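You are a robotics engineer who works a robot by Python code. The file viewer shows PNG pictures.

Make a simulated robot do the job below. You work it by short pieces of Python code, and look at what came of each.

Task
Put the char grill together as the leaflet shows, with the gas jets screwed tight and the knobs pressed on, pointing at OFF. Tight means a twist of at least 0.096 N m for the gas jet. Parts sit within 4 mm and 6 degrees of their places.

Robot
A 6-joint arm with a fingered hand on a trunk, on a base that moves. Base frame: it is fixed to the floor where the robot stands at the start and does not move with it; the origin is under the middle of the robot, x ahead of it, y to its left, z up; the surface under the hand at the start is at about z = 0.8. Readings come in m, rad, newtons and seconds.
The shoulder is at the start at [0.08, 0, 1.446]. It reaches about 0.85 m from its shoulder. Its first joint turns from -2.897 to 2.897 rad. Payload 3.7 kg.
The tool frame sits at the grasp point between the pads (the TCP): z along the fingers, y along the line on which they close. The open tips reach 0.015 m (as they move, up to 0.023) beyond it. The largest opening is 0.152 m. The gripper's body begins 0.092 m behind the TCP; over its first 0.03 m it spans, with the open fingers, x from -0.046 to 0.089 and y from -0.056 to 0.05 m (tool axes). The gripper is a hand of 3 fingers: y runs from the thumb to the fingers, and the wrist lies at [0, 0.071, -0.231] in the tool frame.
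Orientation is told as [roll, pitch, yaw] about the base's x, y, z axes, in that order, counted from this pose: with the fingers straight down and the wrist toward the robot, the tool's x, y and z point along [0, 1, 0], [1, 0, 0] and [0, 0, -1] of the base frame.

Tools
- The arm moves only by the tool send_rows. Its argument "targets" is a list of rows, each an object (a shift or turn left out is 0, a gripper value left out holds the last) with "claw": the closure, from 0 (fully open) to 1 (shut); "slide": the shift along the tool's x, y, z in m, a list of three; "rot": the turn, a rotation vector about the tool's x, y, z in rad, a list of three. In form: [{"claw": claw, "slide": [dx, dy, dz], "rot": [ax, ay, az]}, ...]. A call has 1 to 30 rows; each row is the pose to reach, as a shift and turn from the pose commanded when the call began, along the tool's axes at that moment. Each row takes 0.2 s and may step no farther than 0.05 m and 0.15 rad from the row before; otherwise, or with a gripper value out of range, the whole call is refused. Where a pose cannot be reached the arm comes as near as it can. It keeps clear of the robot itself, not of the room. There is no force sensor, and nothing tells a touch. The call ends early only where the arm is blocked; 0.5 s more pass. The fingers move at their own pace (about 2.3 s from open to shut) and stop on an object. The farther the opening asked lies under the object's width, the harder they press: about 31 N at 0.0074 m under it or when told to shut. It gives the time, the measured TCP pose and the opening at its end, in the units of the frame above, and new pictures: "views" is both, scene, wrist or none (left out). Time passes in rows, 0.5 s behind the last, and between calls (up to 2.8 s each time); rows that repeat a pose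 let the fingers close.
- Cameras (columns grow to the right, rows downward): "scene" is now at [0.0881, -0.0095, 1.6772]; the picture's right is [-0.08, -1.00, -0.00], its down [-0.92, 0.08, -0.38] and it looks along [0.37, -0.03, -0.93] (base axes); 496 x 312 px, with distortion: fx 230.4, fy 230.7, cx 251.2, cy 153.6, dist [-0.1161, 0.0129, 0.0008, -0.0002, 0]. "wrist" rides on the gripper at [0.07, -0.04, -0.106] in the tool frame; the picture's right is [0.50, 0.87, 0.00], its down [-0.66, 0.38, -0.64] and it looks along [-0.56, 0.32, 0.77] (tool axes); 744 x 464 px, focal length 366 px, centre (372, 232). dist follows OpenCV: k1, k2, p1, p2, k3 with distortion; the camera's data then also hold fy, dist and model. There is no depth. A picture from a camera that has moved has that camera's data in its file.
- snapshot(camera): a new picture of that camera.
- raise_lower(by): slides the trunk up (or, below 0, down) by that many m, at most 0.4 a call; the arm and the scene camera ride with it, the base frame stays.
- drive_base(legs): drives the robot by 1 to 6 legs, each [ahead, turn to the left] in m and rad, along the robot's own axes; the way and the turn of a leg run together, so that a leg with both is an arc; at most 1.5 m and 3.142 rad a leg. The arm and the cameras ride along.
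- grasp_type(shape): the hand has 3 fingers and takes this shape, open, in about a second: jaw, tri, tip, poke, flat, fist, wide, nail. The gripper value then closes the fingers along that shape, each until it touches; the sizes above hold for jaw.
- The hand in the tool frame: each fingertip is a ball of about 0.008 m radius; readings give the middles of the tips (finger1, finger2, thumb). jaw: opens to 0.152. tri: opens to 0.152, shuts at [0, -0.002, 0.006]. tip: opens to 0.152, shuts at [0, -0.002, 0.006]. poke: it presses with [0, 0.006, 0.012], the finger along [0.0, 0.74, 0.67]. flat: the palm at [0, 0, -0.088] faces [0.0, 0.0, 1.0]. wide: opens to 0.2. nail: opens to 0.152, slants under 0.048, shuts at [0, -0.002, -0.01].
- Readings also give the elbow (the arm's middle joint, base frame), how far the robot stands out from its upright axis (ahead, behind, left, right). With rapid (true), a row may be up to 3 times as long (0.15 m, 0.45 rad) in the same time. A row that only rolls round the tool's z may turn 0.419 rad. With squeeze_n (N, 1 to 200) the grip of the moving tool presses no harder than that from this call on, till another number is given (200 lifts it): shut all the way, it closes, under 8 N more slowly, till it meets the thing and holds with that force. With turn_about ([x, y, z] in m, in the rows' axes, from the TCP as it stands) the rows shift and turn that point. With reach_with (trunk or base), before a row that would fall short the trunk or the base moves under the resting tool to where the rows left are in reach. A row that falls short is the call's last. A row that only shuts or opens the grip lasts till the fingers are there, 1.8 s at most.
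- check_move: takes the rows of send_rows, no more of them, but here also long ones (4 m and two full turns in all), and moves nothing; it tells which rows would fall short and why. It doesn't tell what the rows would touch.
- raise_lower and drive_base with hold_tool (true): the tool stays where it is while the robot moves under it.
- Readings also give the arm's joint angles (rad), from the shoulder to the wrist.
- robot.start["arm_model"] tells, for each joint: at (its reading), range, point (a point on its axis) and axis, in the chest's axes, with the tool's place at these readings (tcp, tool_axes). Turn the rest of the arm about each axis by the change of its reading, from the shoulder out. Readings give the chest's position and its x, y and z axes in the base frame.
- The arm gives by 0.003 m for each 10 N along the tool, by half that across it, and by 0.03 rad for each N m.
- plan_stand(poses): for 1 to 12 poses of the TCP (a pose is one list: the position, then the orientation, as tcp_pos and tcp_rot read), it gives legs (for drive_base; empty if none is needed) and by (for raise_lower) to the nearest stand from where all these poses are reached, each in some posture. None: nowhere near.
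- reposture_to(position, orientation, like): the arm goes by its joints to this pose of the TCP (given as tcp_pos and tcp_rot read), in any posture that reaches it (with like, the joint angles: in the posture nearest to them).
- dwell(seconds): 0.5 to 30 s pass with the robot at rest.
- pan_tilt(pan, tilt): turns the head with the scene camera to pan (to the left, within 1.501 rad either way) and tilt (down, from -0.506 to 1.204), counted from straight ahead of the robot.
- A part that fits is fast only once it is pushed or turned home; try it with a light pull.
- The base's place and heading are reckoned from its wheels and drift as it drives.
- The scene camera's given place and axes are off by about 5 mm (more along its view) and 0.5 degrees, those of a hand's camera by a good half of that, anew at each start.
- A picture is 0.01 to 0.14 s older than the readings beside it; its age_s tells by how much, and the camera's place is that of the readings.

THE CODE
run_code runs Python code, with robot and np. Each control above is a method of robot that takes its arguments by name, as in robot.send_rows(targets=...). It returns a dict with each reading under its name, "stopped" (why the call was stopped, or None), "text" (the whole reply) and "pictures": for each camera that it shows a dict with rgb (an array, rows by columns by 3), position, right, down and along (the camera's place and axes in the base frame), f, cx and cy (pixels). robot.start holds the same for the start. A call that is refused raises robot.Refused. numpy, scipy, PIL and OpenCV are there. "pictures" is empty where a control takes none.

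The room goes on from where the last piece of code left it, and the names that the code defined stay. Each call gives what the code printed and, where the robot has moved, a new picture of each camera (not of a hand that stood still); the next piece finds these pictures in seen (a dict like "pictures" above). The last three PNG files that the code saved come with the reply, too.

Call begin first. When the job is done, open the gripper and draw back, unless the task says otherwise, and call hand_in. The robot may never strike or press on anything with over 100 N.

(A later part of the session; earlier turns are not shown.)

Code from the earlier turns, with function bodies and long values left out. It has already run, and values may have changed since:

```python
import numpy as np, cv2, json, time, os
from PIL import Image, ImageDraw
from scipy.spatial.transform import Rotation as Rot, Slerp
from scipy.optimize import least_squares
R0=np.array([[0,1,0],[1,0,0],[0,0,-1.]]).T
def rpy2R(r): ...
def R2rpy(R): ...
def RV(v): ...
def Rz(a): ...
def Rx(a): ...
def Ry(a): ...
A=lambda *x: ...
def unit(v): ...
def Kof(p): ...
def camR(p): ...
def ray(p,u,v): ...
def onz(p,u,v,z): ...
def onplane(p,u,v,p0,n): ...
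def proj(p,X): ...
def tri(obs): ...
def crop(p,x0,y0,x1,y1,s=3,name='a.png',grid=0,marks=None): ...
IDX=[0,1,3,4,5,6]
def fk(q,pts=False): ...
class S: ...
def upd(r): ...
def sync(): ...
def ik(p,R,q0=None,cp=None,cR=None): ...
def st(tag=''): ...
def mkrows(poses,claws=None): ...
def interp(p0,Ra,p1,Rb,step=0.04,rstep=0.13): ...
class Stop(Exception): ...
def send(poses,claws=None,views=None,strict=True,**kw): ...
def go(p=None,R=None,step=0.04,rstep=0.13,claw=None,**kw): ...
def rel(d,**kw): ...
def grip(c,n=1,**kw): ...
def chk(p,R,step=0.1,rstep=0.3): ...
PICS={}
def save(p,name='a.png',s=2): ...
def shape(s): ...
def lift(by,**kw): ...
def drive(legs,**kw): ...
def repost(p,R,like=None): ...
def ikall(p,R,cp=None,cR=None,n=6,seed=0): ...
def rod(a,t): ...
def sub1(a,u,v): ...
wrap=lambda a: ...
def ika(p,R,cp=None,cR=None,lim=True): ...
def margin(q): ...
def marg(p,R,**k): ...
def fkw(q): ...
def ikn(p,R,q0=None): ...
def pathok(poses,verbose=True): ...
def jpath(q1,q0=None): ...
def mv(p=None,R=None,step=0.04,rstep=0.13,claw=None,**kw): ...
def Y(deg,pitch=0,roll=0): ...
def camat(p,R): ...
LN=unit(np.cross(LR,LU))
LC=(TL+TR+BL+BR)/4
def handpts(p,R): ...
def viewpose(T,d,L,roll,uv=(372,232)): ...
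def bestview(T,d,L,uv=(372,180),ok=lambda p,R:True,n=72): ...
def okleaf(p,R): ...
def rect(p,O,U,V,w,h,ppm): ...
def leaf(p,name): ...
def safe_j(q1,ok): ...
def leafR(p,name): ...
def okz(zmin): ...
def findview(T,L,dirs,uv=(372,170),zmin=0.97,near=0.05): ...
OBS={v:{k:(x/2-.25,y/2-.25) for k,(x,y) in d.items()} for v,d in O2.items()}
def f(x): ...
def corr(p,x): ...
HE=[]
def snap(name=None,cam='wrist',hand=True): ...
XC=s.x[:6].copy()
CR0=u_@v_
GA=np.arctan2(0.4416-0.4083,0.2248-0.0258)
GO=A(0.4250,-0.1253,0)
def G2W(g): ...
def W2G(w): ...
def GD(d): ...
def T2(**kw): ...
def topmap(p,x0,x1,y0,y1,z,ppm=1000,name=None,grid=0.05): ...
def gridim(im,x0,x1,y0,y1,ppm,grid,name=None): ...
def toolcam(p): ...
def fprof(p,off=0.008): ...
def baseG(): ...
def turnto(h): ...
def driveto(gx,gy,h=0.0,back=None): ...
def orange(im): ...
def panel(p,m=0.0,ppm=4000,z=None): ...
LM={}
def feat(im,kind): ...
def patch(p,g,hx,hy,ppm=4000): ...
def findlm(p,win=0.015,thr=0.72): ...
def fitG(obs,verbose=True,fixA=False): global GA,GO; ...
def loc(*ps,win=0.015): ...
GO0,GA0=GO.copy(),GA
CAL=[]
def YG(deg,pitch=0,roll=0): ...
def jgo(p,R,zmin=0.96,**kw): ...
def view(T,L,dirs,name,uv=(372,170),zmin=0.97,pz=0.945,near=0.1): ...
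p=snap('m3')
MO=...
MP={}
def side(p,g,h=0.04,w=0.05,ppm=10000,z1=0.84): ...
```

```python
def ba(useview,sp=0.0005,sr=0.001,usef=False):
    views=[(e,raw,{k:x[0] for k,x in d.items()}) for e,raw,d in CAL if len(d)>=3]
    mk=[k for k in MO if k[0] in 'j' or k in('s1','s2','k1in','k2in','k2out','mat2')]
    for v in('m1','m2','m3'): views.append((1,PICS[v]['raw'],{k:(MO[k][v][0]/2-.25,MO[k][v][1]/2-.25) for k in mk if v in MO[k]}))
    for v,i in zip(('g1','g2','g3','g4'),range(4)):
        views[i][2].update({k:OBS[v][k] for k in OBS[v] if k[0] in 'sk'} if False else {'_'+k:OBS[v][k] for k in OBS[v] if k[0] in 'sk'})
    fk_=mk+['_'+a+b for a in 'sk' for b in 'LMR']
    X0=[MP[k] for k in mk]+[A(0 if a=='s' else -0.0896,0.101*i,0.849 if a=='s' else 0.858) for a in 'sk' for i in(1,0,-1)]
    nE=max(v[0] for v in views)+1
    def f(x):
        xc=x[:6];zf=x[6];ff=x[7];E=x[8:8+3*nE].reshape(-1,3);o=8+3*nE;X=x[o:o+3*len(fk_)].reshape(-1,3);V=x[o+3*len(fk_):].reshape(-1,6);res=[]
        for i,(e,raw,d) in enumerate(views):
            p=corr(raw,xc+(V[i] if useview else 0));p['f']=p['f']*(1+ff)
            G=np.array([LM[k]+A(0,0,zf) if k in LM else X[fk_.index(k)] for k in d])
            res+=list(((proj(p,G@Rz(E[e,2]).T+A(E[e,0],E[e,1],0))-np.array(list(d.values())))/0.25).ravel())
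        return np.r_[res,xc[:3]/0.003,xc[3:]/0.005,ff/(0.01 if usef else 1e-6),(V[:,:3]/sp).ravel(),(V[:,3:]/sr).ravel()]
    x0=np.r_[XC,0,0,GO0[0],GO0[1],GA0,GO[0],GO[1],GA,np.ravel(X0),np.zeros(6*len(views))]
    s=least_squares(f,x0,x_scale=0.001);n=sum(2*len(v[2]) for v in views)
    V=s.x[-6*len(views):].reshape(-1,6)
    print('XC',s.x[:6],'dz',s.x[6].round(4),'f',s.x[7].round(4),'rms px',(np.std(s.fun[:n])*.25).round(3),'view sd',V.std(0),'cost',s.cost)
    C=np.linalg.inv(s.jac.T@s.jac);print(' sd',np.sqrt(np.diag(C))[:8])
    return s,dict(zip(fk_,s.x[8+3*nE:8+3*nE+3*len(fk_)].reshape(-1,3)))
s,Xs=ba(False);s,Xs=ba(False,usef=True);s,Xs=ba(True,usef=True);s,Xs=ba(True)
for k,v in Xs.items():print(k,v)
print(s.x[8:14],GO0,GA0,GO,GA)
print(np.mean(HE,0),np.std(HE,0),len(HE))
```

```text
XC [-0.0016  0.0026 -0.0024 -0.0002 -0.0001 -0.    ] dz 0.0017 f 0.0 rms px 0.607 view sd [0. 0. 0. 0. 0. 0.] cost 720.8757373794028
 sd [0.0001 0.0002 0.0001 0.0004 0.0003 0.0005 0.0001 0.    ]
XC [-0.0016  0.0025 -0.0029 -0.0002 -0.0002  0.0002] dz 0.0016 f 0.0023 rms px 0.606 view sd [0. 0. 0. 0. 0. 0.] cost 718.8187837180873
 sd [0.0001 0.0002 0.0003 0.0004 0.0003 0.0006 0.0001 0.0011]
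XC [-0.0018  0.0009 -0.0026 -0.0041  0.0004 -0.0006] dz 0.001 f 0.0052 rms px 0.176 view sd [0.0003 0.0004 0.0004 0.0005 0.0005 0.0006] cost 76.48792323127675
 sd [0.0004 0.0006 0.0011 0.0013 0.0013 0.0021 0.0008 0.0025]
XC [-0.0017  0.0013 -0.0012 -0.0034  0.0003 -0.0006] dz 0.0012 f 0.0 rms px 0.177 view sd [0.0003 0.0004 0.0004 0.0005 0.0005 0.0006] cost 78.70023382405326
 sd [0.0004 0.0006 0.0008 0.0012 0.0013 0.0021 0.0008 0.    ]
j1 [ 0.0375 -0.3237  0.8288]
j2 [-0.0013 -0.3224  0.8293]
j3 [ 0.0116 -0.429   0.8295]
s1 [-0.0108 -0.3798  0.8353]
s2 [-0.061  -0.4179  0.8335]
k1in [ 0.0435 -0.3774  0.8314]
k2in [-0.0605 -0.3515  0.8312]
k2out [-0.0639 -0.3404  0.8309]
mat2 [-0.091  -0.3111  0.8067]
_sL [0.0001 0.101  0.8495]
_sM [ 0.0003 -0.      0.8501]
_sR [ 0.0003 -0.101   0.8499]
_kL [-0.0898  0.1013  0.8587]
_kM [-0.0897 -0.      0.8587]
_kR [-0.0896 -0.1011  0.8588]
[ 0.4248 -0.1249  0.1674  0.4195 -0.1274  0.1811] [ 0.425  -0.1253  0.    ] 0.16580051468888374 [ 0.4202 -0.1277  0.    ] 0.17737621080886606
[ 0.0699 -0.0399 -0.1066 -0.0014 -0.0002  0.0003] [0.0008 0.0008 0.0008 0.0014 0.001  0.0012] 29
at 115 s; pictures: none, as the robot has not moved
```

```python
XC=s.x[:6].copy();ZP=0.8468
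for k in LM: LM[k][2]=ZP
GO=A(s.x[11],s.x[12],0);GA=s.x[13]
CPN=np.mean(HE,0)[:3];CRN=CR0@RV(np.mean(HE,0)[3:]);CP=CPN+CRN@XC[:3];CR=CRN@RV(XC[3:])
for k,p in PICS.items():
    if 'raw' in p:
        q=corr(p['raw'],XC)
        for a in('position','right','down','along'):p[a]=q[a]
lib=r'''
FC=[0,0.3,0.5,0.8,0.9,1.0]
FJ=np.array([[(.036,-.097),(.068,-.050),(.078,-.019),(.0843,.006)],[(.036,-.097),(.070,-.05),(.069,-.017),(.061,.006)],[(.036,-.097),(.063,-.047),(.0565,-.014),(.0446,.006)],[(.036,-.097),(.051,-.042),(.0375,-.012),(.0224,.0055)],[(.036,-.097),(.0455,-.0415),(.030,-.0115),(.0140,.005)],[(.036,-.097),(.041,-.041),(.023,-.011),(.007,.005)]])
def fingers(c):
    J=np.array([[np.interp(c,FC,FJ[:,j,k]) for k in(0,1)] for j in range(4)])
    L=np.concatenate([np.linspace(J[i],J[i+1],6) for i in range(3)])
    return np.concatenate([np.c_[L[:,0]*np.cos(a),L[:,0]*np.sin(a),L[:,1]] for a in np.radians([30,150,270])])
def dbox(P,lo,hi):
    d=np.maximum(A(lo)-P,P-A(hi));return np.linalg.norm(np.maximum(d,0),axis=1)+np.minimum(d.max(1),0)
def dcyl(P,c,r,zt):
    d=np.c_[np.linalg.norm(P[:,:2]-A(c)[:2],axis=1)-r,P[:,2]-zt];return np.linalg.norm(np.maximum(d,0),axis=1)+np.minimum(d.max(1),0)
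BOX={'wallR':([-.054,-.157,.8],[.213,-.1513,.935]),'wallL':([-.054,.1513,.8],[.213,.157,.935]),'postR':([-.054,-.152,.8],[-.035,-.142,.93]),'postL':([-.054,.142,.8],[-.035,.152,.93]),'rear':([.188,-.157,.8],[.213,.157,.935]),'ledge':([.155,-.152,.8],[.2,.152,.868])}
CYL={}
def clear(g,yaw,c,skip=(),pitch=0,roll=0,R=None):
    R=Rz(-GA)@(YG(yaw,pitch,roll) if R is None else R);P=A(g)+fingers(c)@R.T;out={}
    B=A(g)+np.array([[x,y,-0.092] for x in np.linspace(-.046,.089,8) for y in np.linspace(-.056,.05,7)])@R.T
    for k,b in BOX.items():
        if k not in skip: out[k]=min(dbox(P,*b).min()-0.009,dbox(B,*b).min())
    for k,b in CYL.items():
        if k not in skip: out[k]=dcyl(P,*b).min()-0.009
    k=min(out,key=out.get);return round(out[k]*1000,1),k
def est(name=None):
    p=snap(name);pe=(S.p+S.pe)/2;Re=S.R@RV(Rot.from_matrix(S.R.T@S.Re).as_rotvec()/2)
    C=Re@CR;p['position']=pe+Re@CP;p['right'],p['down'],p['along']=C.T;p['tp']=pe;p['tR']=Re;S.pe,S.Re=pe,Re
    return p
def settle(p,R,n=2,tol=0.0007,name=None,**kw):
    mv(p,R,**kw)
    for i in range(n+1):
        pic=est(name);e=S.pe-A(p);er=Rot.from_matrix(S.Re@R.T).as_rotvec()
        if i==n or (np.linalg.norm(e)<tol and np.linalg.norm(er)<0.004): break
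        S.pc,S.Rc=S.pe.copy(),S.Re.copy();go(p,R)
    print('settle',i,'err mm',(Rz(-GA)@e*1000).round(1),'rot',er.round(3));return pic
def gp(): return (W2G(S.p)*1000).round(1)
def gyaw(R=None):
    R=Rz(-GA)@(S.R if R is None else R)@R0.T;return np.degrees(np.arctan2(R[1,0],R[0,0]))
'''
open('lib6.py','w').write(lib); exec(lib)
CYL.update(j1=([.0375,-.3237],.009,.829),j2=([-.0013,-.3224],.009,.829),j3=([.0116,-.429],.009,.829),s1=([-.0108,-.3798],.014,.836),s2=([-.0605,-.4179],.014,.836),s3=([-.069,-.5],.014,.836),k1=([.047,-.3795],.0178,.832),k2=([-.0595,-.356],.0178,.832),k3=([.0115,-.478],.0178,.832))
for n in ('j1','j2','j3'):
    g=A(*CYL[n][0],0.8255)
    print(n,[(y,clear(g,y,0.8,[n])[0],round(marg(G2W(g),YG(y)),2)) for y in (-100,-115,-130,-145,-160,-175,170,140,125,110,95,80)])
for gy in (0.101,0,-0.101):
    print(gy,[(y,clear([0,gy,.858],y,0.82)[0],round(marg(G2W([0,gy,.862]),YG(y)),2)) for y in range(-180,180,15)])
```

```text
j1 [(-100, np.float64(-2.6), np.float64(0.53)), (-115, np.float64(-7.5), np.float64(0.61)), (-130, np.float64(-7.5), np.float64(0.73)), (-145, np.float64(-4.0), np.float64(0.87)), (-160, np.float64(-0.1), np.float64(1.03)), (-175, np.float64(7.6), np.float64(0.71)), (170, np.float64(12.2), np.float64(0.3)), (140, np.float64(-2.6), np.float64(0.37)), (125, np.float64(-7.5), np.float64(0.77)), (110, np.float64(-7.5), np.float64(1.0)), (95, np.float64(-4.0), np.float64(0.85)), (80, np.float64(-0.1), np.float64(0.7))]
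j2 [(-100, np.float64(5.3), np.float64(0.39)), (-115, np.float64(10.8), np.float64(0.5)), (-130, np.float64(8.5), np.float64(0.64)), (-145, np.float64(0.9), np.float64(0.8)), (-160, np.float64(-2.6), np.float64(0.96)), (-175, np.float64(-7.5), np.float64(0.75)), (170, np.float64(-7.5), np.float64(0.36)), (140, np.float64(5.3), np.float64(0.3)), (125, np.float64(10.8), np.float64(0.7)), (110, np.float64(8.5), np.float64(0.98)), (95, np.float64(0.9), np.float64(0.82)), (80, np.float64(-2.6), np.float64(0.66))]
j3 [(-100, np.float64(5.8), -9), (-115, np.float64(0.0), -9), (-130, np.float64(-5.7), np.float64(0.29)), (-145, np.float64(-8.9), np.float64(0.63)), (-160, np.float64(-8.0), np.float64(0.8)), (-175, np.float64(-4.3), np.float64(0.91)), (170, np.float64(-5.7), np.float64(0.71)), (140, np.float64(5.8), np.float64(-0.07)), (125, np.float64(0.0), np.float64(0.42)), (110, np.float64(-5.7), np.float64(0.82)), (95, np.float64(-8.9), np.float64(0.88)), (80, np.float64(-8.0), np.float64(0.76))]
0.101 [(-180, np.float64(-1.9), np.float64(0.82)), (-165, np.float64(-3.3), np.float64(0.49)), (-150, np.float64(7.0), np.float64(0.09)), (-135, np.float64(6.0), np.float64(0.06)), (-120, np.float64(-1.9), np.float64(0.46)), (-105, np.float64(-6.9), np.float64(0.8)), (-90, np.float64(-8.6), np.float64(0.84)), (-75, np.float64(-6.9), np.float64(0.69)), (-60, np.float64(-1.9), np.float64(0.56)), (-45, np.float64(-3.3), np.float64(0.44)), (-30, np.float64(7.1), np.float64(0.36)), (-15, np.float64(6.0), np.float64(0.35)), (0, np.float64(-1.9), -9), (15, np.float64(-6.9), -9), (30, np.float64(-8.6), -9), (45, np.float64(-6.9), -9), (60, np.float64(-1.9), -9), (75, np.float64(-3.3), -9), (90, np.float64(7.0), np.float64(0.35)), (105, np.float64(6.0), np.float64(0.36)), (120, np.float64(-1.9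), np.float64(0.43)), (135, np.float64(-6.9), np.float64(0.55)), (150, np.float64(-8.6), np.float64(0.68)), (165, np.float64(-6.9), np.float64(0.83))]
0 [(-180, np.float64(56.6), np.float64(0.54)), (-165, np.float64(48.5), np.float64(0.16)), (-150, np.float64(51.5), np.float64(-0.02)), (-135, np.float64(55.1), np.float64(0.39)), (-120, np.float64(65.2), np.float64(0.73)), (-105, np.float64(78.8), np.float64(0.8)), (-90, np.float64(88.3), np.float64(0.64)), (-75, np.float64(75.7), np.float64(0.49)), (-60, np.float64(60.2), np.float64(0.35)), (-45, np.float64(51.0), np.float64(0.22)), (-30, np.float64(48.6), np.float64(0.13)), (-15, np.float64(46.3), np.float64(0.06)), (0, np.float64(56.6), np.float64(0.01)), (15, np.float64(54.5), np.float64(-0.01)), (30, np.float64(51.5), np.float64(-0.01)), (45, np.float64(48.6), np.float64(-0.0)), (60, np.float64(57.8), np.float64(0.03)), (75, np.float64(75.9), np.float64(0.09)), (90, np.float64(88.3), np.float64(0.18)), (105, np.float64(70.1), np.float64(0.29)), (120, np.float64(52.9), np.float64(0.42)), (135, np.float64(45.8), np.float64(0.57)), (150, np.float64(48.6), np.float64(0.73)), (165, np.float64(53.0), np.float64(0.86))]
-0.101 [(-180, np.float64(-1.9), np.float64(0.15)), (-165, np.float64(-6.9), np.float64(-0.0)), (-150, np.float64(-8.6), np.float64(0.41)), (-135, np.float64(-6.9), np.float64(0.75)), (-120, np.float64(-1.9), np.float64(0.77)), (-105, np.float64(6.0), np.float64(0.6)), (-90, np.float64(7.0), np.float64(0.44)), (-75, np.float64(-3.3), np.float64(0.3)), (-60, np.float64(-1.9), np.float64(0.17)), (-45, np.float64(-6.9), np.float64(0.06)), (-30, np.float64(-8.6), np.float64(-0.02)), (-15, np.float64(-6.9), np.float64(-0.07)), (0, np.float64(-1.9), np.float64(-0.1)), (15, np.float64(6.0), np.float64(-0.11)), (30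, np.float64(7.0), np.float64(-0.09)), (45, np.float64(-3.3), np.float64(-0.04)), (60, np.float64(-1.9), np.float64(0.03)), (75, np.float64(-6.9), np.float64(0.13)), (90, np.float64(-8.6), np.float64(0.25)), (105, np.float64(-6.9), np.float64(0.39)), (120, np.float64(-1.9), np.float64(0.55)), (135, np.float64(6.0), np.float64(0.71)), (150, np.float64(7.0), np.float64(0.85)), (165, np.float64(-3.3), np.float64(0.54))]
at 115 s; pictures: none, as the robot has not moved
```

```python
J1=A(.0375,-.3237,0)
mv(G2W(J1+A(0,0,0.90)),YG(-179),claw=0.79)
p=settle(G2W(J1+A(0,0,0.852)),YG(-179),name='j1a');st()
mk=proj(p,[G2W(J1+A(0,0,0.829)),G2W(A(-.0013,-.3224,.829))]);print(mk)
crop(p,270,60,480,270,5,'a.png',grid=20,marks=mk)
```

```text
settle 1 err mm [-0.2 -0.4  0.1] rot [-0.001 -0.001 -0.001]
 t=120 p [ 0.5147 -0.4394  0.8523] rpy [ 0.001  0.001 -2.945] w=0.0312 err(mm) [ 0.  -0.3  0.3] rot [-0.001 -0.001 -0.002] q [ 0.51  0.14  0.    1.34  0.41 -0.89  2.47] stop None
[[374.3737 175.5596]
 [446.0592 215.7211]]
at 120 s; pictures: scene, wrist, a.png
```

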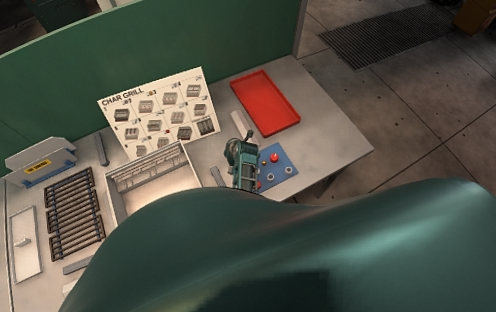

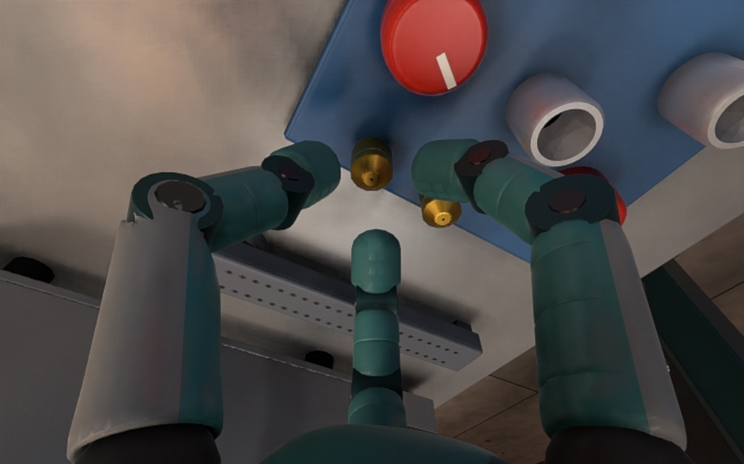

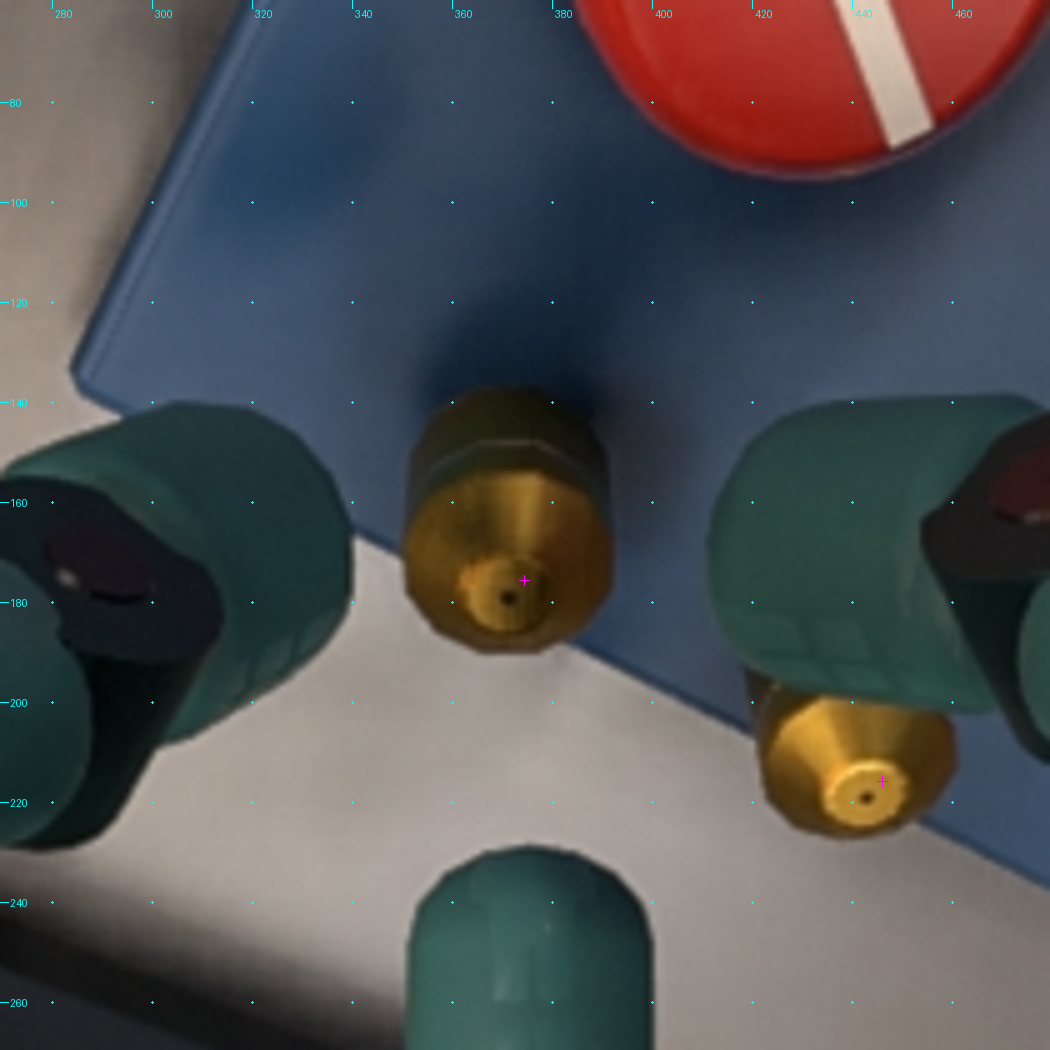

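```python
def hole(p,guess,r=7):
    im=p['rgb'].astype(np.float32)[...,:2].sum(2);x,y=int(round(guess[0])),int(round(guess[1]))
    f=cv2.GaussianBlur(im,(0,0),0.9)/cv2.medianBlur(cv2.GaussianBlur(im,(0,0),0.8).astype(np.float32),5).clip(1)
    g=cv2.GaussianBlur(im,(0,0),0.9)/cv2.morphologyEx(cv2.GaussianBlur(im,(0,0),0.9),cv2.MORPH_CLOSE,cv2.getStructuringElement(cv2.MORPH_ELLIPSE,(7,7))).clip(1)
    w=g[y-r:y+r+1,x-r:x+r+1];i,j=np.unravel_index(w.argmin(),w.shape);y0,x0=y-r+i,x-r+j
    ww=np.clip(1-g[y0-3:y0+4,x0-3:x0+4]-0.3*(1-w.min()),0,None);ys,xs=np.mgrid[-3:4,-3:4]
    return A(x0+(ww*xs).sum()/ww.sum(),y0+(ww*ys).sum()/ww.sum()),round(float(w.min()),2)
uv,q=hole(p,(371,179));print(uv,q);X=onz(p,*uv,0.829);print(W2G(X));obs=[(p,*uv)]
p2=settle(X+A(0,0,0.045),YG(-179));uv2,q=hole(p2,proj(p2,X));print(uv2,q,W2G(onz(p2,*uv2,0.829)));obs.append((p2,*uv2))
p3=settle(X+A(0,0,0.008),YG(-179));uv3,q=hole(p3,proj(p3,X));print(uv3,q,W2G(onz(p3,*uv3,0.829)));obs.append((p3,*uv3))
X,e=tri(obs);print(W2G(X),e)
crop(p3,270,100,480,310,5,'a.png',grid=20,marks=[uv3,proj(p3,S.pe+S.Re@A(0,0,0.008))])
```

```text
[371.4195 179.155 ] 0.65
[ 0.0377 -0.3216  0.829 ]
settle 2 err mm [-0.8 -0.1  0.8] rot [ 0.007  0.003 -0.   ]
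[375.1326 146.088 ] 0.53 [ 0.0376 -0.3227  0.829 ]
settle 2 err mm [-1.5 -0.4  0.3] rot [-0.004 -0.006  0.   ]
[373.685  192.2873] 0.62 [ 0.0375 -0.3228  0.829 ]
[ 0.0382 -0.3233  0.8309] [[1.1, -1.2], [-0.4, 0.3], [-0.7, 1.0]]
at 123 s; pictures: scene, wrist, a.png
```

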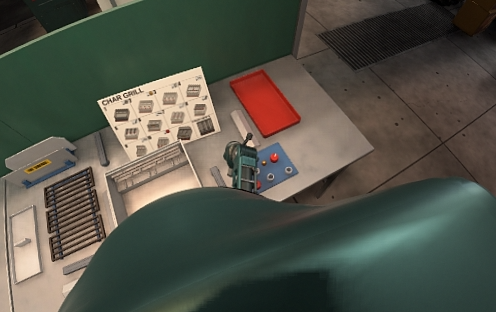

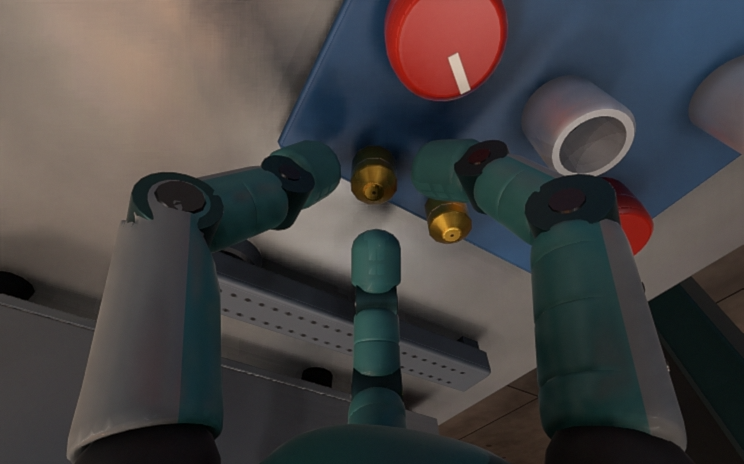

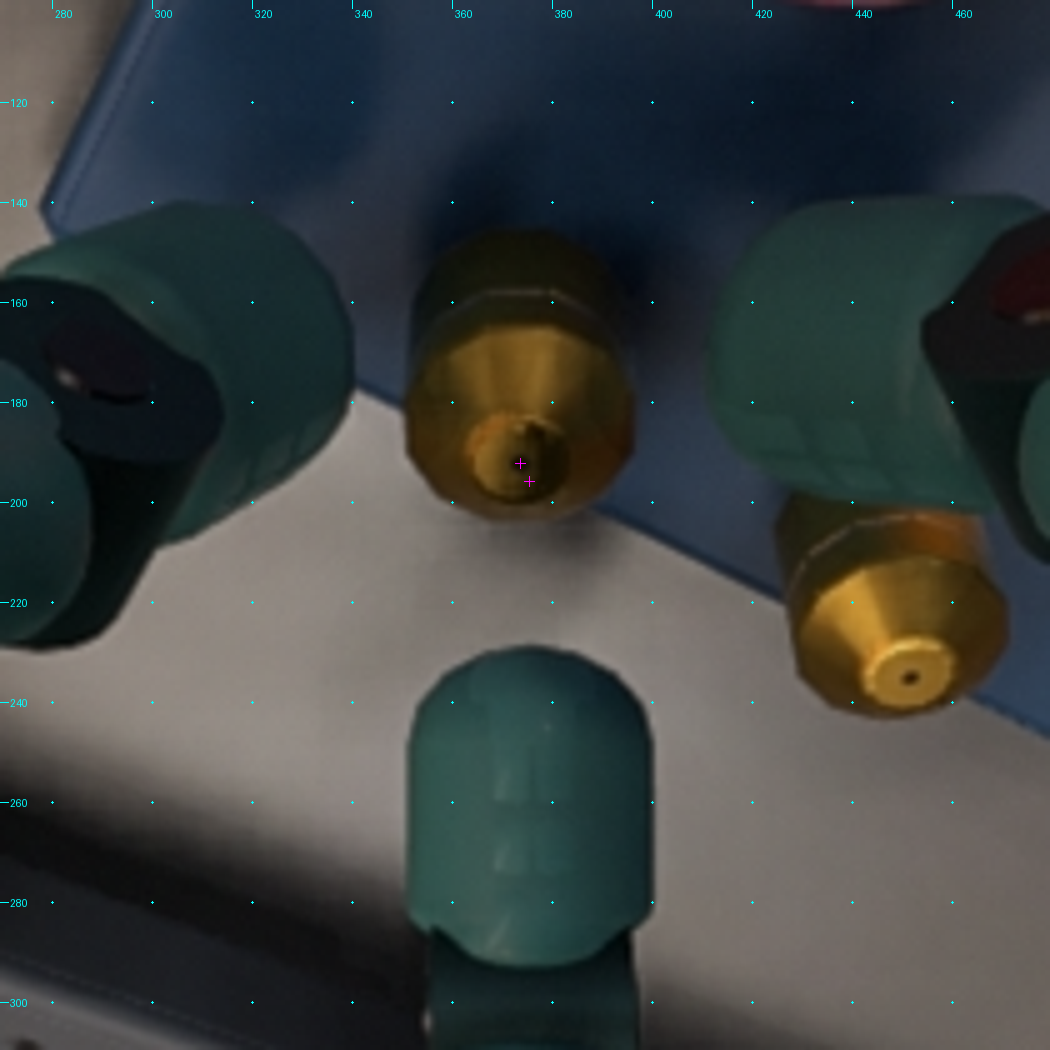

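```python
p0=S.pc.copy()+A(0,0,0.004);R_=S.Rc.copy();go(p0)
X2=G2W([-.0013,-.3215,.829]);log=[]
for ax in (0,1):
  for d in (0,0.5,1,1.5,2,3,2,1.5,1,0.5,0,-0.5,-1,-2,-1,0):
    v=np.zeros(3);v[ax]=d/1000;go(p0+GD(v),R_);p=snap();uv,q=hole(p,proj(p,X2),8)
    print(ax,d,'read',(Rz(-GA)@(S.p-p0)*1000).round(1),'cam',(Rz(-GA)@(S.pe-p0)*1000).round(1),'rot',Rot.from_matrix(S.R@R_.T).as_rotvec().round(3),'uv',uv.round(1),'q',S.q[IDX])
```

```text
0 0 read [-0.9 -0.8  0.1] cam [-0.2  0.7  0.1] rot [-0.003 -0.007 -0.001] uv [457.5 235.5] q [ 0.499  0.145  1.293  0.426 -0.845  2.45 ]
0 0.5 read [ 0.4 -1.8  0.5] cam [ 0.5 -1.3  0.6] rot [-0.003 -0.007  0.   ] uv [445.  236.7] q [ 0.499  0.147  1.293  0.424 -0.846  2.452]
0 1 read [ 1.2 -0.6  1.2] cam [2.8 0.3 1.4] rot [-0.005 -0.007 -0.001] uv [449.5 237.8] q [ 0.496  0.152  1.288  0.422 -0.845  2.456]
0 1.5 read [ 1.2 -0.7  1.1] cam [2.7 0.3 1.4] rot [-0.003 -0.007  0.   ] uv [456.2 231.8] q [ 0.496  0.152  1.288  0.422 -0.845  2.456]
0 2 read [ 1.  -0.5  1.1] cam [2.6 0.3 1.4] rot [-0.003 -0.007  0.   ] uv [449.4 237.9] q [ 0.497  0.15   1.288  0.422 -0.845  2.456]
0 3 read [ 3.1 -1.   0.7] cam [ 3.2 -0.   0.3] rot [-0.003 -0.007  0.   ] uv [450.4 239.9] q [ 0.497  0.155  1.283  0.424 -0.843  2.454]
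0 2 read [ 3.3 -1.1  0.6] cam [ 3.4 -0.2  0.2] rot [-0.003 -0.007 -0.001] uv [457.5 234.1] q [ 0.497  0.155  1.281  0.424 -0.841  2.454]
0 1.5 read [ 2.4 -0.9  0.2] cam [ 3.5 -1.1 -0.3] rot [-0.003 -0.007  0.   ] uv [456.4 232.9] q [ 0.497  0.154  1.285  0.424 -0.843  2.454]
0 1 read [ 1.8 -1.3 -0.5] cam [ 0.5 -0.3 -0.8] rot [-0.003 -0.007  0.   ] uv [445.9 238.4] q [ 0.501  0.148  1.29   0.426 -0.845  2.45 ]
0 0.5 read [ 1.8 -1.3 -0.4] cam [ 0.6 -0.4 -0.7] rot [-0.003 -0.007 -0.001] uv [452.9 232.1] q [ 0.501  0.148  1.29   0.426 -0.845  2.45 ]
0 0 read [ 0.6 -0.3 -0.5] cam [ 0.5 -0.3 -0.7] rot [-0.003 -0.007  0.   ] uv [452.1 230.9] q [ 0.499  0.147  1.293  0.424 -0.845  2.45 ]
0 -0.5 read [ 0.7 -0.4 -0.5] cam [ 0.6 -0.3 -0.7] rot [-0.003 -0.007 -0.001] uv [452.2 230.9] q [ 0.499  0.147  1.293  0.426 -0.845  2.45 ]
0 -1 read [ 0.7 -0.4 -0.5] cam [ 0.6 -0.4 -0.6] rot [-0.003 -0.007  0.   ] uv [452.2 230.9] q [ 0.499  0.147  1.293  0.426 -0.845  2.45 ]
0 -2 read [-1.8 -0.8  0.5] cam [-1.8 -0.   0.5] rot [-0.003 -0.007  0.   ] uv [455.4 235.1] q [ 0.503  0.143  1.297  0.428 -0.848  2.447]
0 -1 read [-1.8 -0.8  0.6] cam [-1.7 -0.   0.6] rot [-0.003 -0.007  0.   ] uv [454.9 235.2] q [ 0.503  0.143  1.297  0.428 -0.846  2.447]
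0 0 read [ 0.6 -0.3 -0.6] cam [ 1.3 -1.8  0.5] rot [-0.003 -0.007 -0.001] uv [452.2 231.1] q [ 0.501  0.147  1.292  0.426 -0.845  2.45 ]
1 0 read [ 0.7 -0.4 -0.6] cam [ 1.2 -1.8  0.4] rot [-0.003 -0.007  0.   ] uv [444.7 237.4] q [ 0.499  0.147  1.292  0.426 -0.845  2.45 ]
1 0.5 read [ 0.6 -0.3 -0.6] cam [ 1.1 -1.7  0.4] rot [-0.003 -0.007  0.   ] uv [444.  237.2] q [ 0.501  0.147  1.292  0.426 -0.845  2.45 ]
1 1 read [ 0.8  1.2 -1.1] cam [ 0.4 -0.2  0. ] rot [-0.003 -0.007 -0.001] uv [446.  236.4] q [ 0.497  0.147  1.292  0.424 -0.843  2.454]
1 1.5 read [0.2 0.5 0. ] cam [-2.5  0.7 -0.6] rot [-0.003 -0.007  0.   ] uv [444.8 235.2] q [ 0.497  0.143  1.295  0.424 -0.843  2.454]
1 2 read [0.1 1.8 0.1] cam [ 0.4  1.7 -0.2] rot [-0.003 -0.007  0.   ] uv [455.8 228. ] q [ 0.494  0.143  1.295  0.421 -0.841  2.457]
1 3 read [ 0.9  2.2 -0.2] cam [-0.3  3.5  0.1] rot [-0.003 -0.007  0.   ] uv [458.  227.2] q [ 0.49   0.143  1.295  0.419 -0.841  2.461]
1 2 read [0.4 1.7 0.6] cam [0.5 1.9 1.1] rot [-0.003 -0.007  0.   ] uv [455.7 226.9] q [ 0.494  0.143  1.3    0.421 -0.845  2.459]
1 1.5 read [0.3 1.3 0.3] cam [ 0.8 -0.4  1. ] rot [-0.003 -0.007 -0.001] uv [446.1 235.6] q [ 0.497  0.147  1.295  0.422 -0.845  2.456]
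1 1 read [0.3 1.2 0.3] cam [ 0.8 -0.5  1. ] rot [-0.003 -0.007 -0.001] uv [446.1 235.8] q [ 0.497  0.147  1.295  0.422 -0.845  2.456]
1 0.5 read [0.3 1.3 0.4] cam [ 0.9 -0.3  1. ] rot [-0.003 -0.007 -0.001] uv [446.1 235.6] q [ 0.497  0.147  1.295  0.422 -0.845  2.456]
1 0 read [0.3 1.3 0.4] cam [ 0.9 -0.4  1. ] rot [-0.003 -0.007  0.   ] uv [446.1 235.7] q [ 0.497  0.147  1.295  0.422 -0.845  2.456]
1 -0.5 read [ 0.3 -0.5  0.1] cam [-0.1 -0.9  1.1] rot [-0.003 -0.007  0.   ] uv [444.1 236.8] q [ 0.501  0.147  1.295  0.424 -0.846  2.45 ]
1 -1 read [ 0.2 -0.5  0. ] cam [-0.2 -0.9  1.1] rot [-0.003 -0.007 -0.001] uv [444.1 236.8] q [ 0.501  0.147  1.293  0.424 -0.846  2.45 ]
1 -2 read [ 1.5 -2.6  0.9] cam [ 2.1 -2.5  0.2] rot [-0.005 -0.007  0.   ] uv [449.9 235.1] q [ 0.504  0.152  1.286  0.429 -0.846  2.443]
1 -1 read [ 2.2 -2.1 -1.7] cam [ 1.6 -3.1  0.5] rot [-0.003 -0.007 -0.001] uv [443.6 239.9] q [ 0.503  0.152  1.286  0.428 -0.845  2.447]
1 0 read [ 1.3 -0.5 -0.2] cam [-0.  -1.3 -0.1] rot [-0.003 -0.007 -0.001] uv [445.2 237.7] q [ 0.499  0.148  1.29   0.424 -0.845  2.452]
at 137 s; pictures: scene, wrist
```

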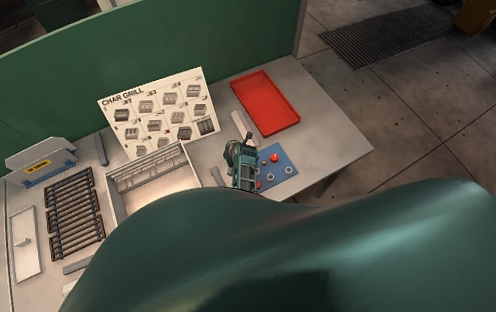

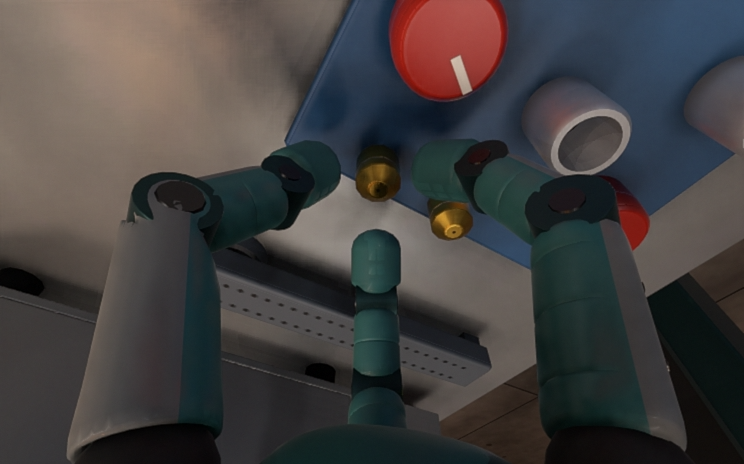

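```python
def track(ref,uv,p,guess=None,h=14,win=25):
    g=lambda q:q['rgb'].astype(np.float32).sum(2)
    T=cv2.getRectSubPix(g(ref),(2*h+1,2*h+1),(float(uv[0]),float(uv[1])));guess=uv if guess is None else guess
    x,y=int(round(guess[0])),int(round(guess[1]));W=cv2.getRectSubPix(g(p),(2*(h+win)+1,2*(h+win)+1),(x,y))
    m=cv2.matchTemplate(W,T,cv2.TM_CCOEFF_NORMED);_,mx,_,(j,i)=cv2.minMaxLoc(m);i=np.clip(i,1,2*win-1);j=np.clip(j,1,2*win-1)
    di=(m[i-1,j]-m[i+1,j])/2/(m[i-1,j]-2*m[i,j]+m[i+1,j]);dj=(m[i,j-1]-m[i,j+1])/2/(m[i,j-1]-2*m[i,j]+m[i,j+1])
    return A(x+j+dj-win,y+i+di-win),round(mx,2)
ref=snap();uv0=A(452,226);X0=onz(ref,*uv0,0.827)
def rep(tag):
    p=snap();uv,q=track(ref,uv0,p);d=X0-onz(ref,*uv,0.827)
    print(tag,'true',(Rz(-GA)@d*1000).round(2)[:2],'read',(Rz(-GA)@(S.p-p0)*1000).round(1),'rot',Rot.from_matrix(S.R@R_.T).as_rotvec().round(3),q)
for d in (0,0.3,0.6,0.9,1.2,1.5,1.2,0.9,0.6,0.3,0):
    go(p0+GD([d/1000,0,0]),R_);rep('step %.1f'%d)
for d in (0,0,0.4,0.8,1.2,-0.4):
    send([(p0+GD([d/1000,0,0.012]),R_),(p0+GD([d/1000,0,0.012]),R_),(p0+GD([d/1000,0,0.006]),R_),(p0+GD([d/1000,0,0.0]),R_)]);rep('from above %.1f'%d)
```

```text
step 0.0 true [0.   0.01] read [ 1.4 -0.6 -0.1] rot [-0.003 -0.007  0.   ] 1.0
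step 0.3 true [-0.02 -0.05] read [ 1.4 -0.7 -0.1] rot [-0.003 -0.007  0.   ] 1.0
step 0.6 true [0.52 0.82] read [ 2.5  0.1 -0.8] rot [-0.003 -0.007  0.   ] 0.98
step 0.9 true [0.53 0.84] read [ 2.5  0.1 -0.9] rot [-0.003 -0.007  0.   ] 0.99
step 1.2 true [0.52 0.78] read [ 2.5  0.1 -0.9] rot [-0.003 -0.007  0.   ] 0.98
step 1.5 true [0.49 0.79] read [ 2.5  0.1 -0.9] rot [-0.003 -0.007  0.   ] 0.98
step 1.2 true [ 0.98 -0.63] read [ 1.4 -1.5 -0.1] rot [-0.005 -0.007  0.   ] 0.99
step 0.9 true [ 0.12 -0.33] read [ 0.7 -0.5  0.3] rot [-0.003 -0.007  0.   ] 0.97
step 0.6 true [ 0.1  -0.38] read [ 0.7 -0.6  0.4] rot [-0.003 -0.007 -0.001] 0.98
step 0.3 true [ 0.17 -0.37] read [ 0.8 -0.6  0.4] rot [-0.003 -0.007 -0.001] 0.98
step 0.0 true [ 0.2  -0.38] read [ 0.9 -0.6  0.5] rot [-0.003 -0.007  0.   ] 0.99
from above 0.0 true [ 0.24 -0.1 ] read [ 0.6 -0.1  0.1] rot [-0.003 -0.007 -0.001] 0.97
from above 0.0 true [-0.22 -1.81] read [ 0.2 -1.4 -0.1] rot [-0.003 -0.007 -0.001] 0.97
from above 0.4 true [ 0.96 -0.97] read [ 2.  -2.7 -0.4] rot [-0.003 -0.007  0.   ] 0.97
from above 0.8 true [ 0.6  -0.02] read [ 2.7 -1.   0.2] rot [-0.003 -0.007 -0.001] 0.97
from above 1.2 true [1.87 0.48] read [ 4.2 -1.1  0.5] rot [-0.003 -0.007 -0.001] 0.99
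from above -0.4 true [-0.26 -0.26] read [ 0.9 -1.   0.2] rot [-0.003 -0.007 -0.001] 0.99
at 147 s; pictures: scene, wrist
```

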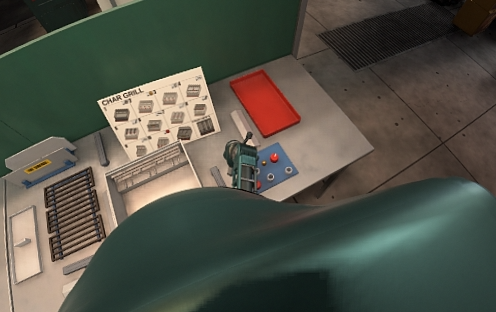

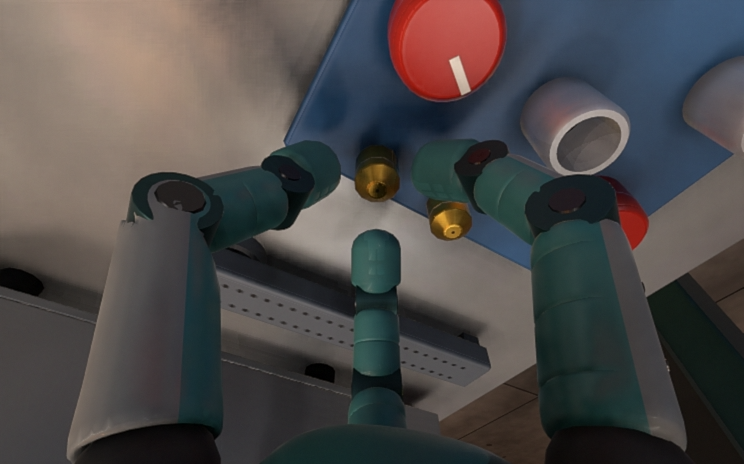

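```python
def settle(p,R,n=1,tol=0.0014,name=None,quiet=False,**kw):
    mv(p,R,**kw)
    for i in range(n+1):
        pic=est(name);e=S.pe-A(p);er=Rot.from_matrix(S.Re@R.T).as_rotvec()
        if i==n or (np.linalg.norm(e)<tol and np.linalg.norm(er)<0.012): break
        S.pc=S.pc+e*0.8
        if np.linalg.norm(er)>=0.012: S.Rc=RV(er*0.8)@S.Rc
        go(p,R)
    if not quiet: print('settle',i,'err mm',(Rz(-GA)@e*1000).round(1),'rot',er.round(3))
    return pic
def est(name=None):
    p=snap(name);pe=0.6*S.p+0.4*S.pe;Re=S.R@RV(Rot.from_matrix(S.R.T@S.Re).as_rotvec()*0.3)
    C=Re@CR;p['position']=pe+Re@CP;p['right'],p['down'],p['along']=C.T;p['tp']=pe;p['tR']=Re;S.pe,S.Re=pe,Re
    return p
S.Rc=S.R.copy();S.pc=S.pc+GD([0.0008,-0.0006,0])
p=settle(G2W([0.0377,-0.3228,0.8255]),YG(-179),step=0.006,name='j1b')
r=grip(1.0,squeeze_n=10);grip(1.0,2);st();print(S.tips)
p=est('j1c');a=crop(PICS['j1b'],290,120,460,290,4,None,20);b=crop(p,290,120,460,290,4,None,20)
rel([0,0,0.03],step=0.008);p=est('j1d');st();print(S.tips);c=crop(p,290,120,460,290,4,None,20)
Image.fromarray(np.hstack([a,b,c])).save('a.png')
```

```text
settle 1 err mm [0.3 1.  0. ] rot [ 0.007  0.002 -0.   ]
 t=151 p [ 0.5151 -0.437   0.8259] rpy [-0.007  0.002 -2.943] w=0.0144 err(mm) [0.4 1.2 0.4] rot [ 0.007 -0.001  0.   ] q [ 0.5   0.17  0.    1.2   0.46 -0.79  2.41] stop None
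[[ 0.0123  0.0072  0.0066]
 [-0.0143  0.0076  0.0055]
 [ 0.0004 -0.0144  0.0054]]
 t=152 p [ 0.5148 -0.4382  0.8546] rpy [-0.007  0.002 -2.943] w=0.0144 err(mm) [ 0.1 -0.  -0.9] rot [ 0.007 -0.001  0.   ] q [ 0.51  0.14  0.    1.35  0.42 -0.91  2.47] stop None
[[ 0.0123  0.0072  0.0066]
 [-0.0143  0.0076  0.0055]
 [ 0.0004 -0.0144  0.0054]]
at 152 s; pictures: scene, wrist
```

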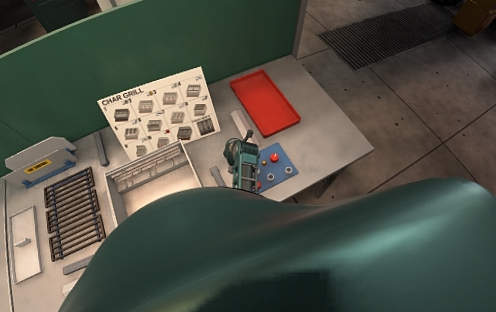

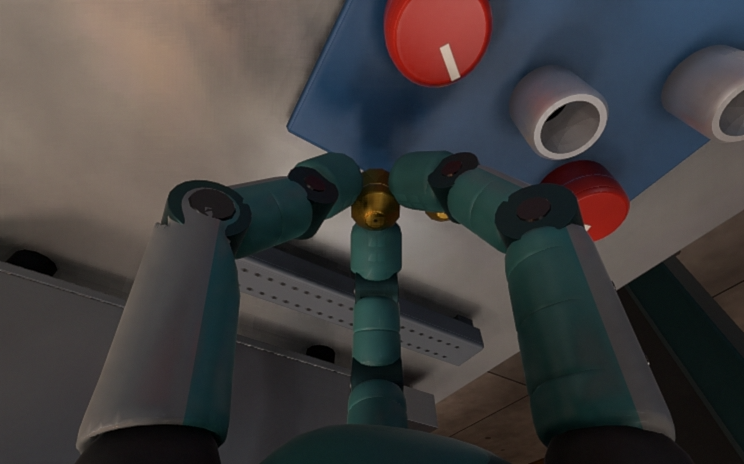

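View /workdir/runs/start0/a.png

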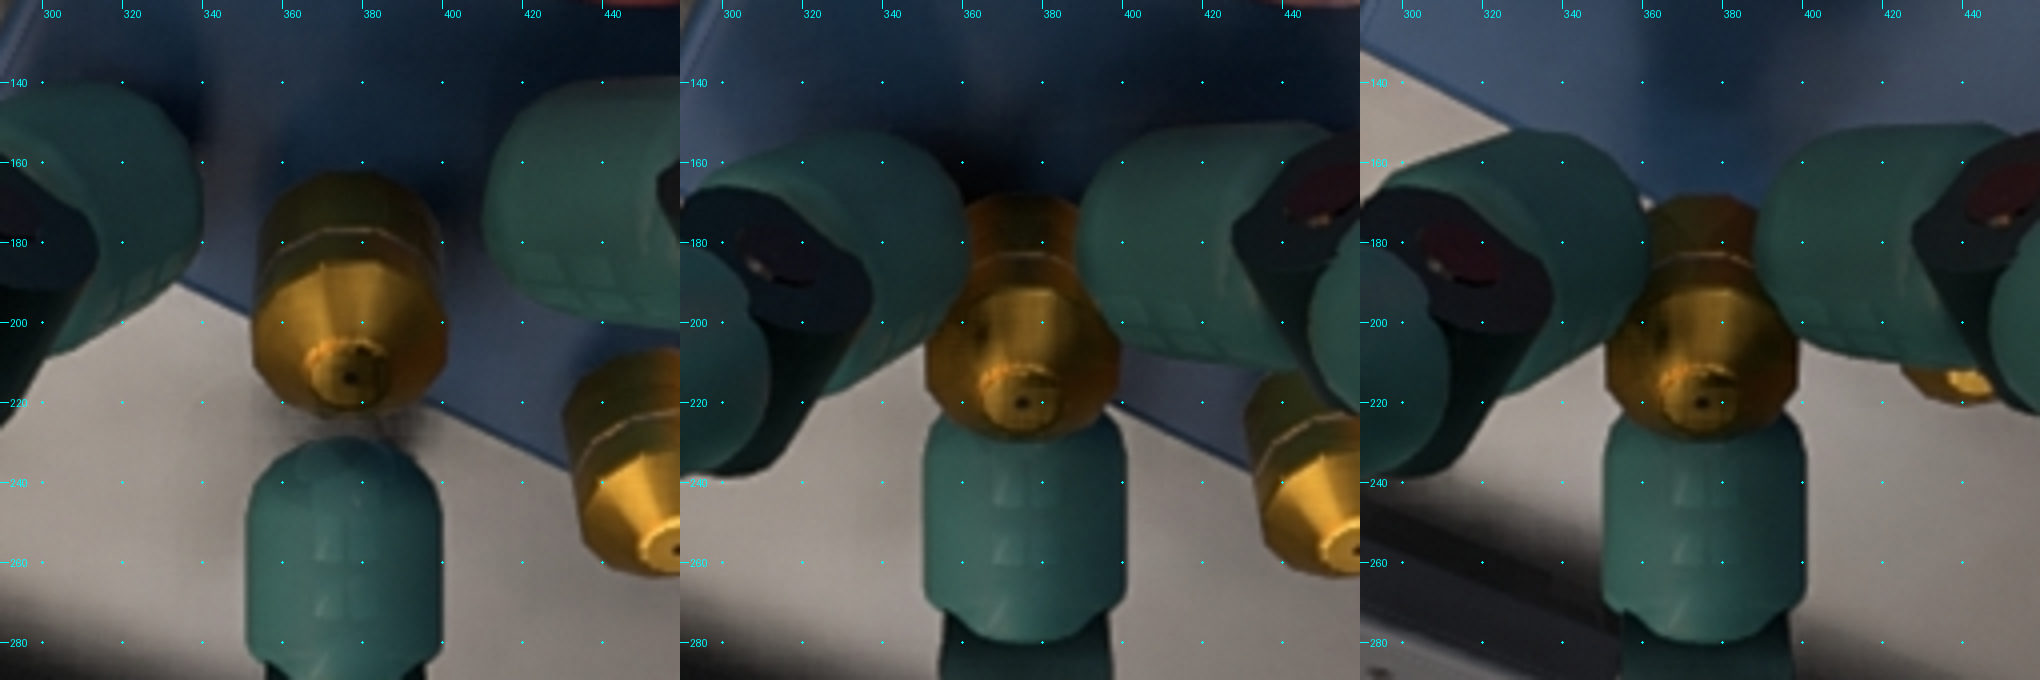

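```python
def intool(p,uv,z): return onplane(toolcam(p),uv[0],uv[1],[0,0,z],[0,0,1])
print('jet in tool',intool(PICS['j1d'],(375,220),-0.0033),intool(PICS['j1d'],(375,220),-0.0043))
mv(G2W([0.0377,-0.3228,0.99]),YG(-179))
mv(G2W([0.0,-0.15,0.99]),YG(-125))
mv(G2W([0.0,0,0.97]),YG(-110))
p=est('a1');loc(p,win=0.006)
p=settle(G2W([0,0,0.90]),YG(-110),name='a2');st()
mk=proj(p,G2W([[0,0,0.8498],[0,0.101,.8498],[0,-.101,.8498]]))
crop(p,290,90,460,260,5,'b.png',20,marks=mk)
```

```text
jet in tool [-0.0027  0.0013 -0.0033] [-0.002   0.0009 -0.0043]
G shift mm [ 0.66 -0.49] deg -0.12 n 3 rms px 0.11
G shift mm [-0.01 -0.  ] deg -0.0 n 3 rms px 0.11
settle 1 err mm [0.4 0.2 0.9] rot [ 0.008 -0.002  0.005]
 t=158 p [ 0.4205 -0.128   0.901 ] rpy [ 0.001  0.008 -1.736] w=0.0153 err(mm) [ 0.4 -0.1  1. ] rot [ 0.008 -0.002  0.005] q [-0.29  0.07  0.    1.62  0.57 -1.27  2.16] stop None
at 158 s; pictures: scene, wrist, b.png
```

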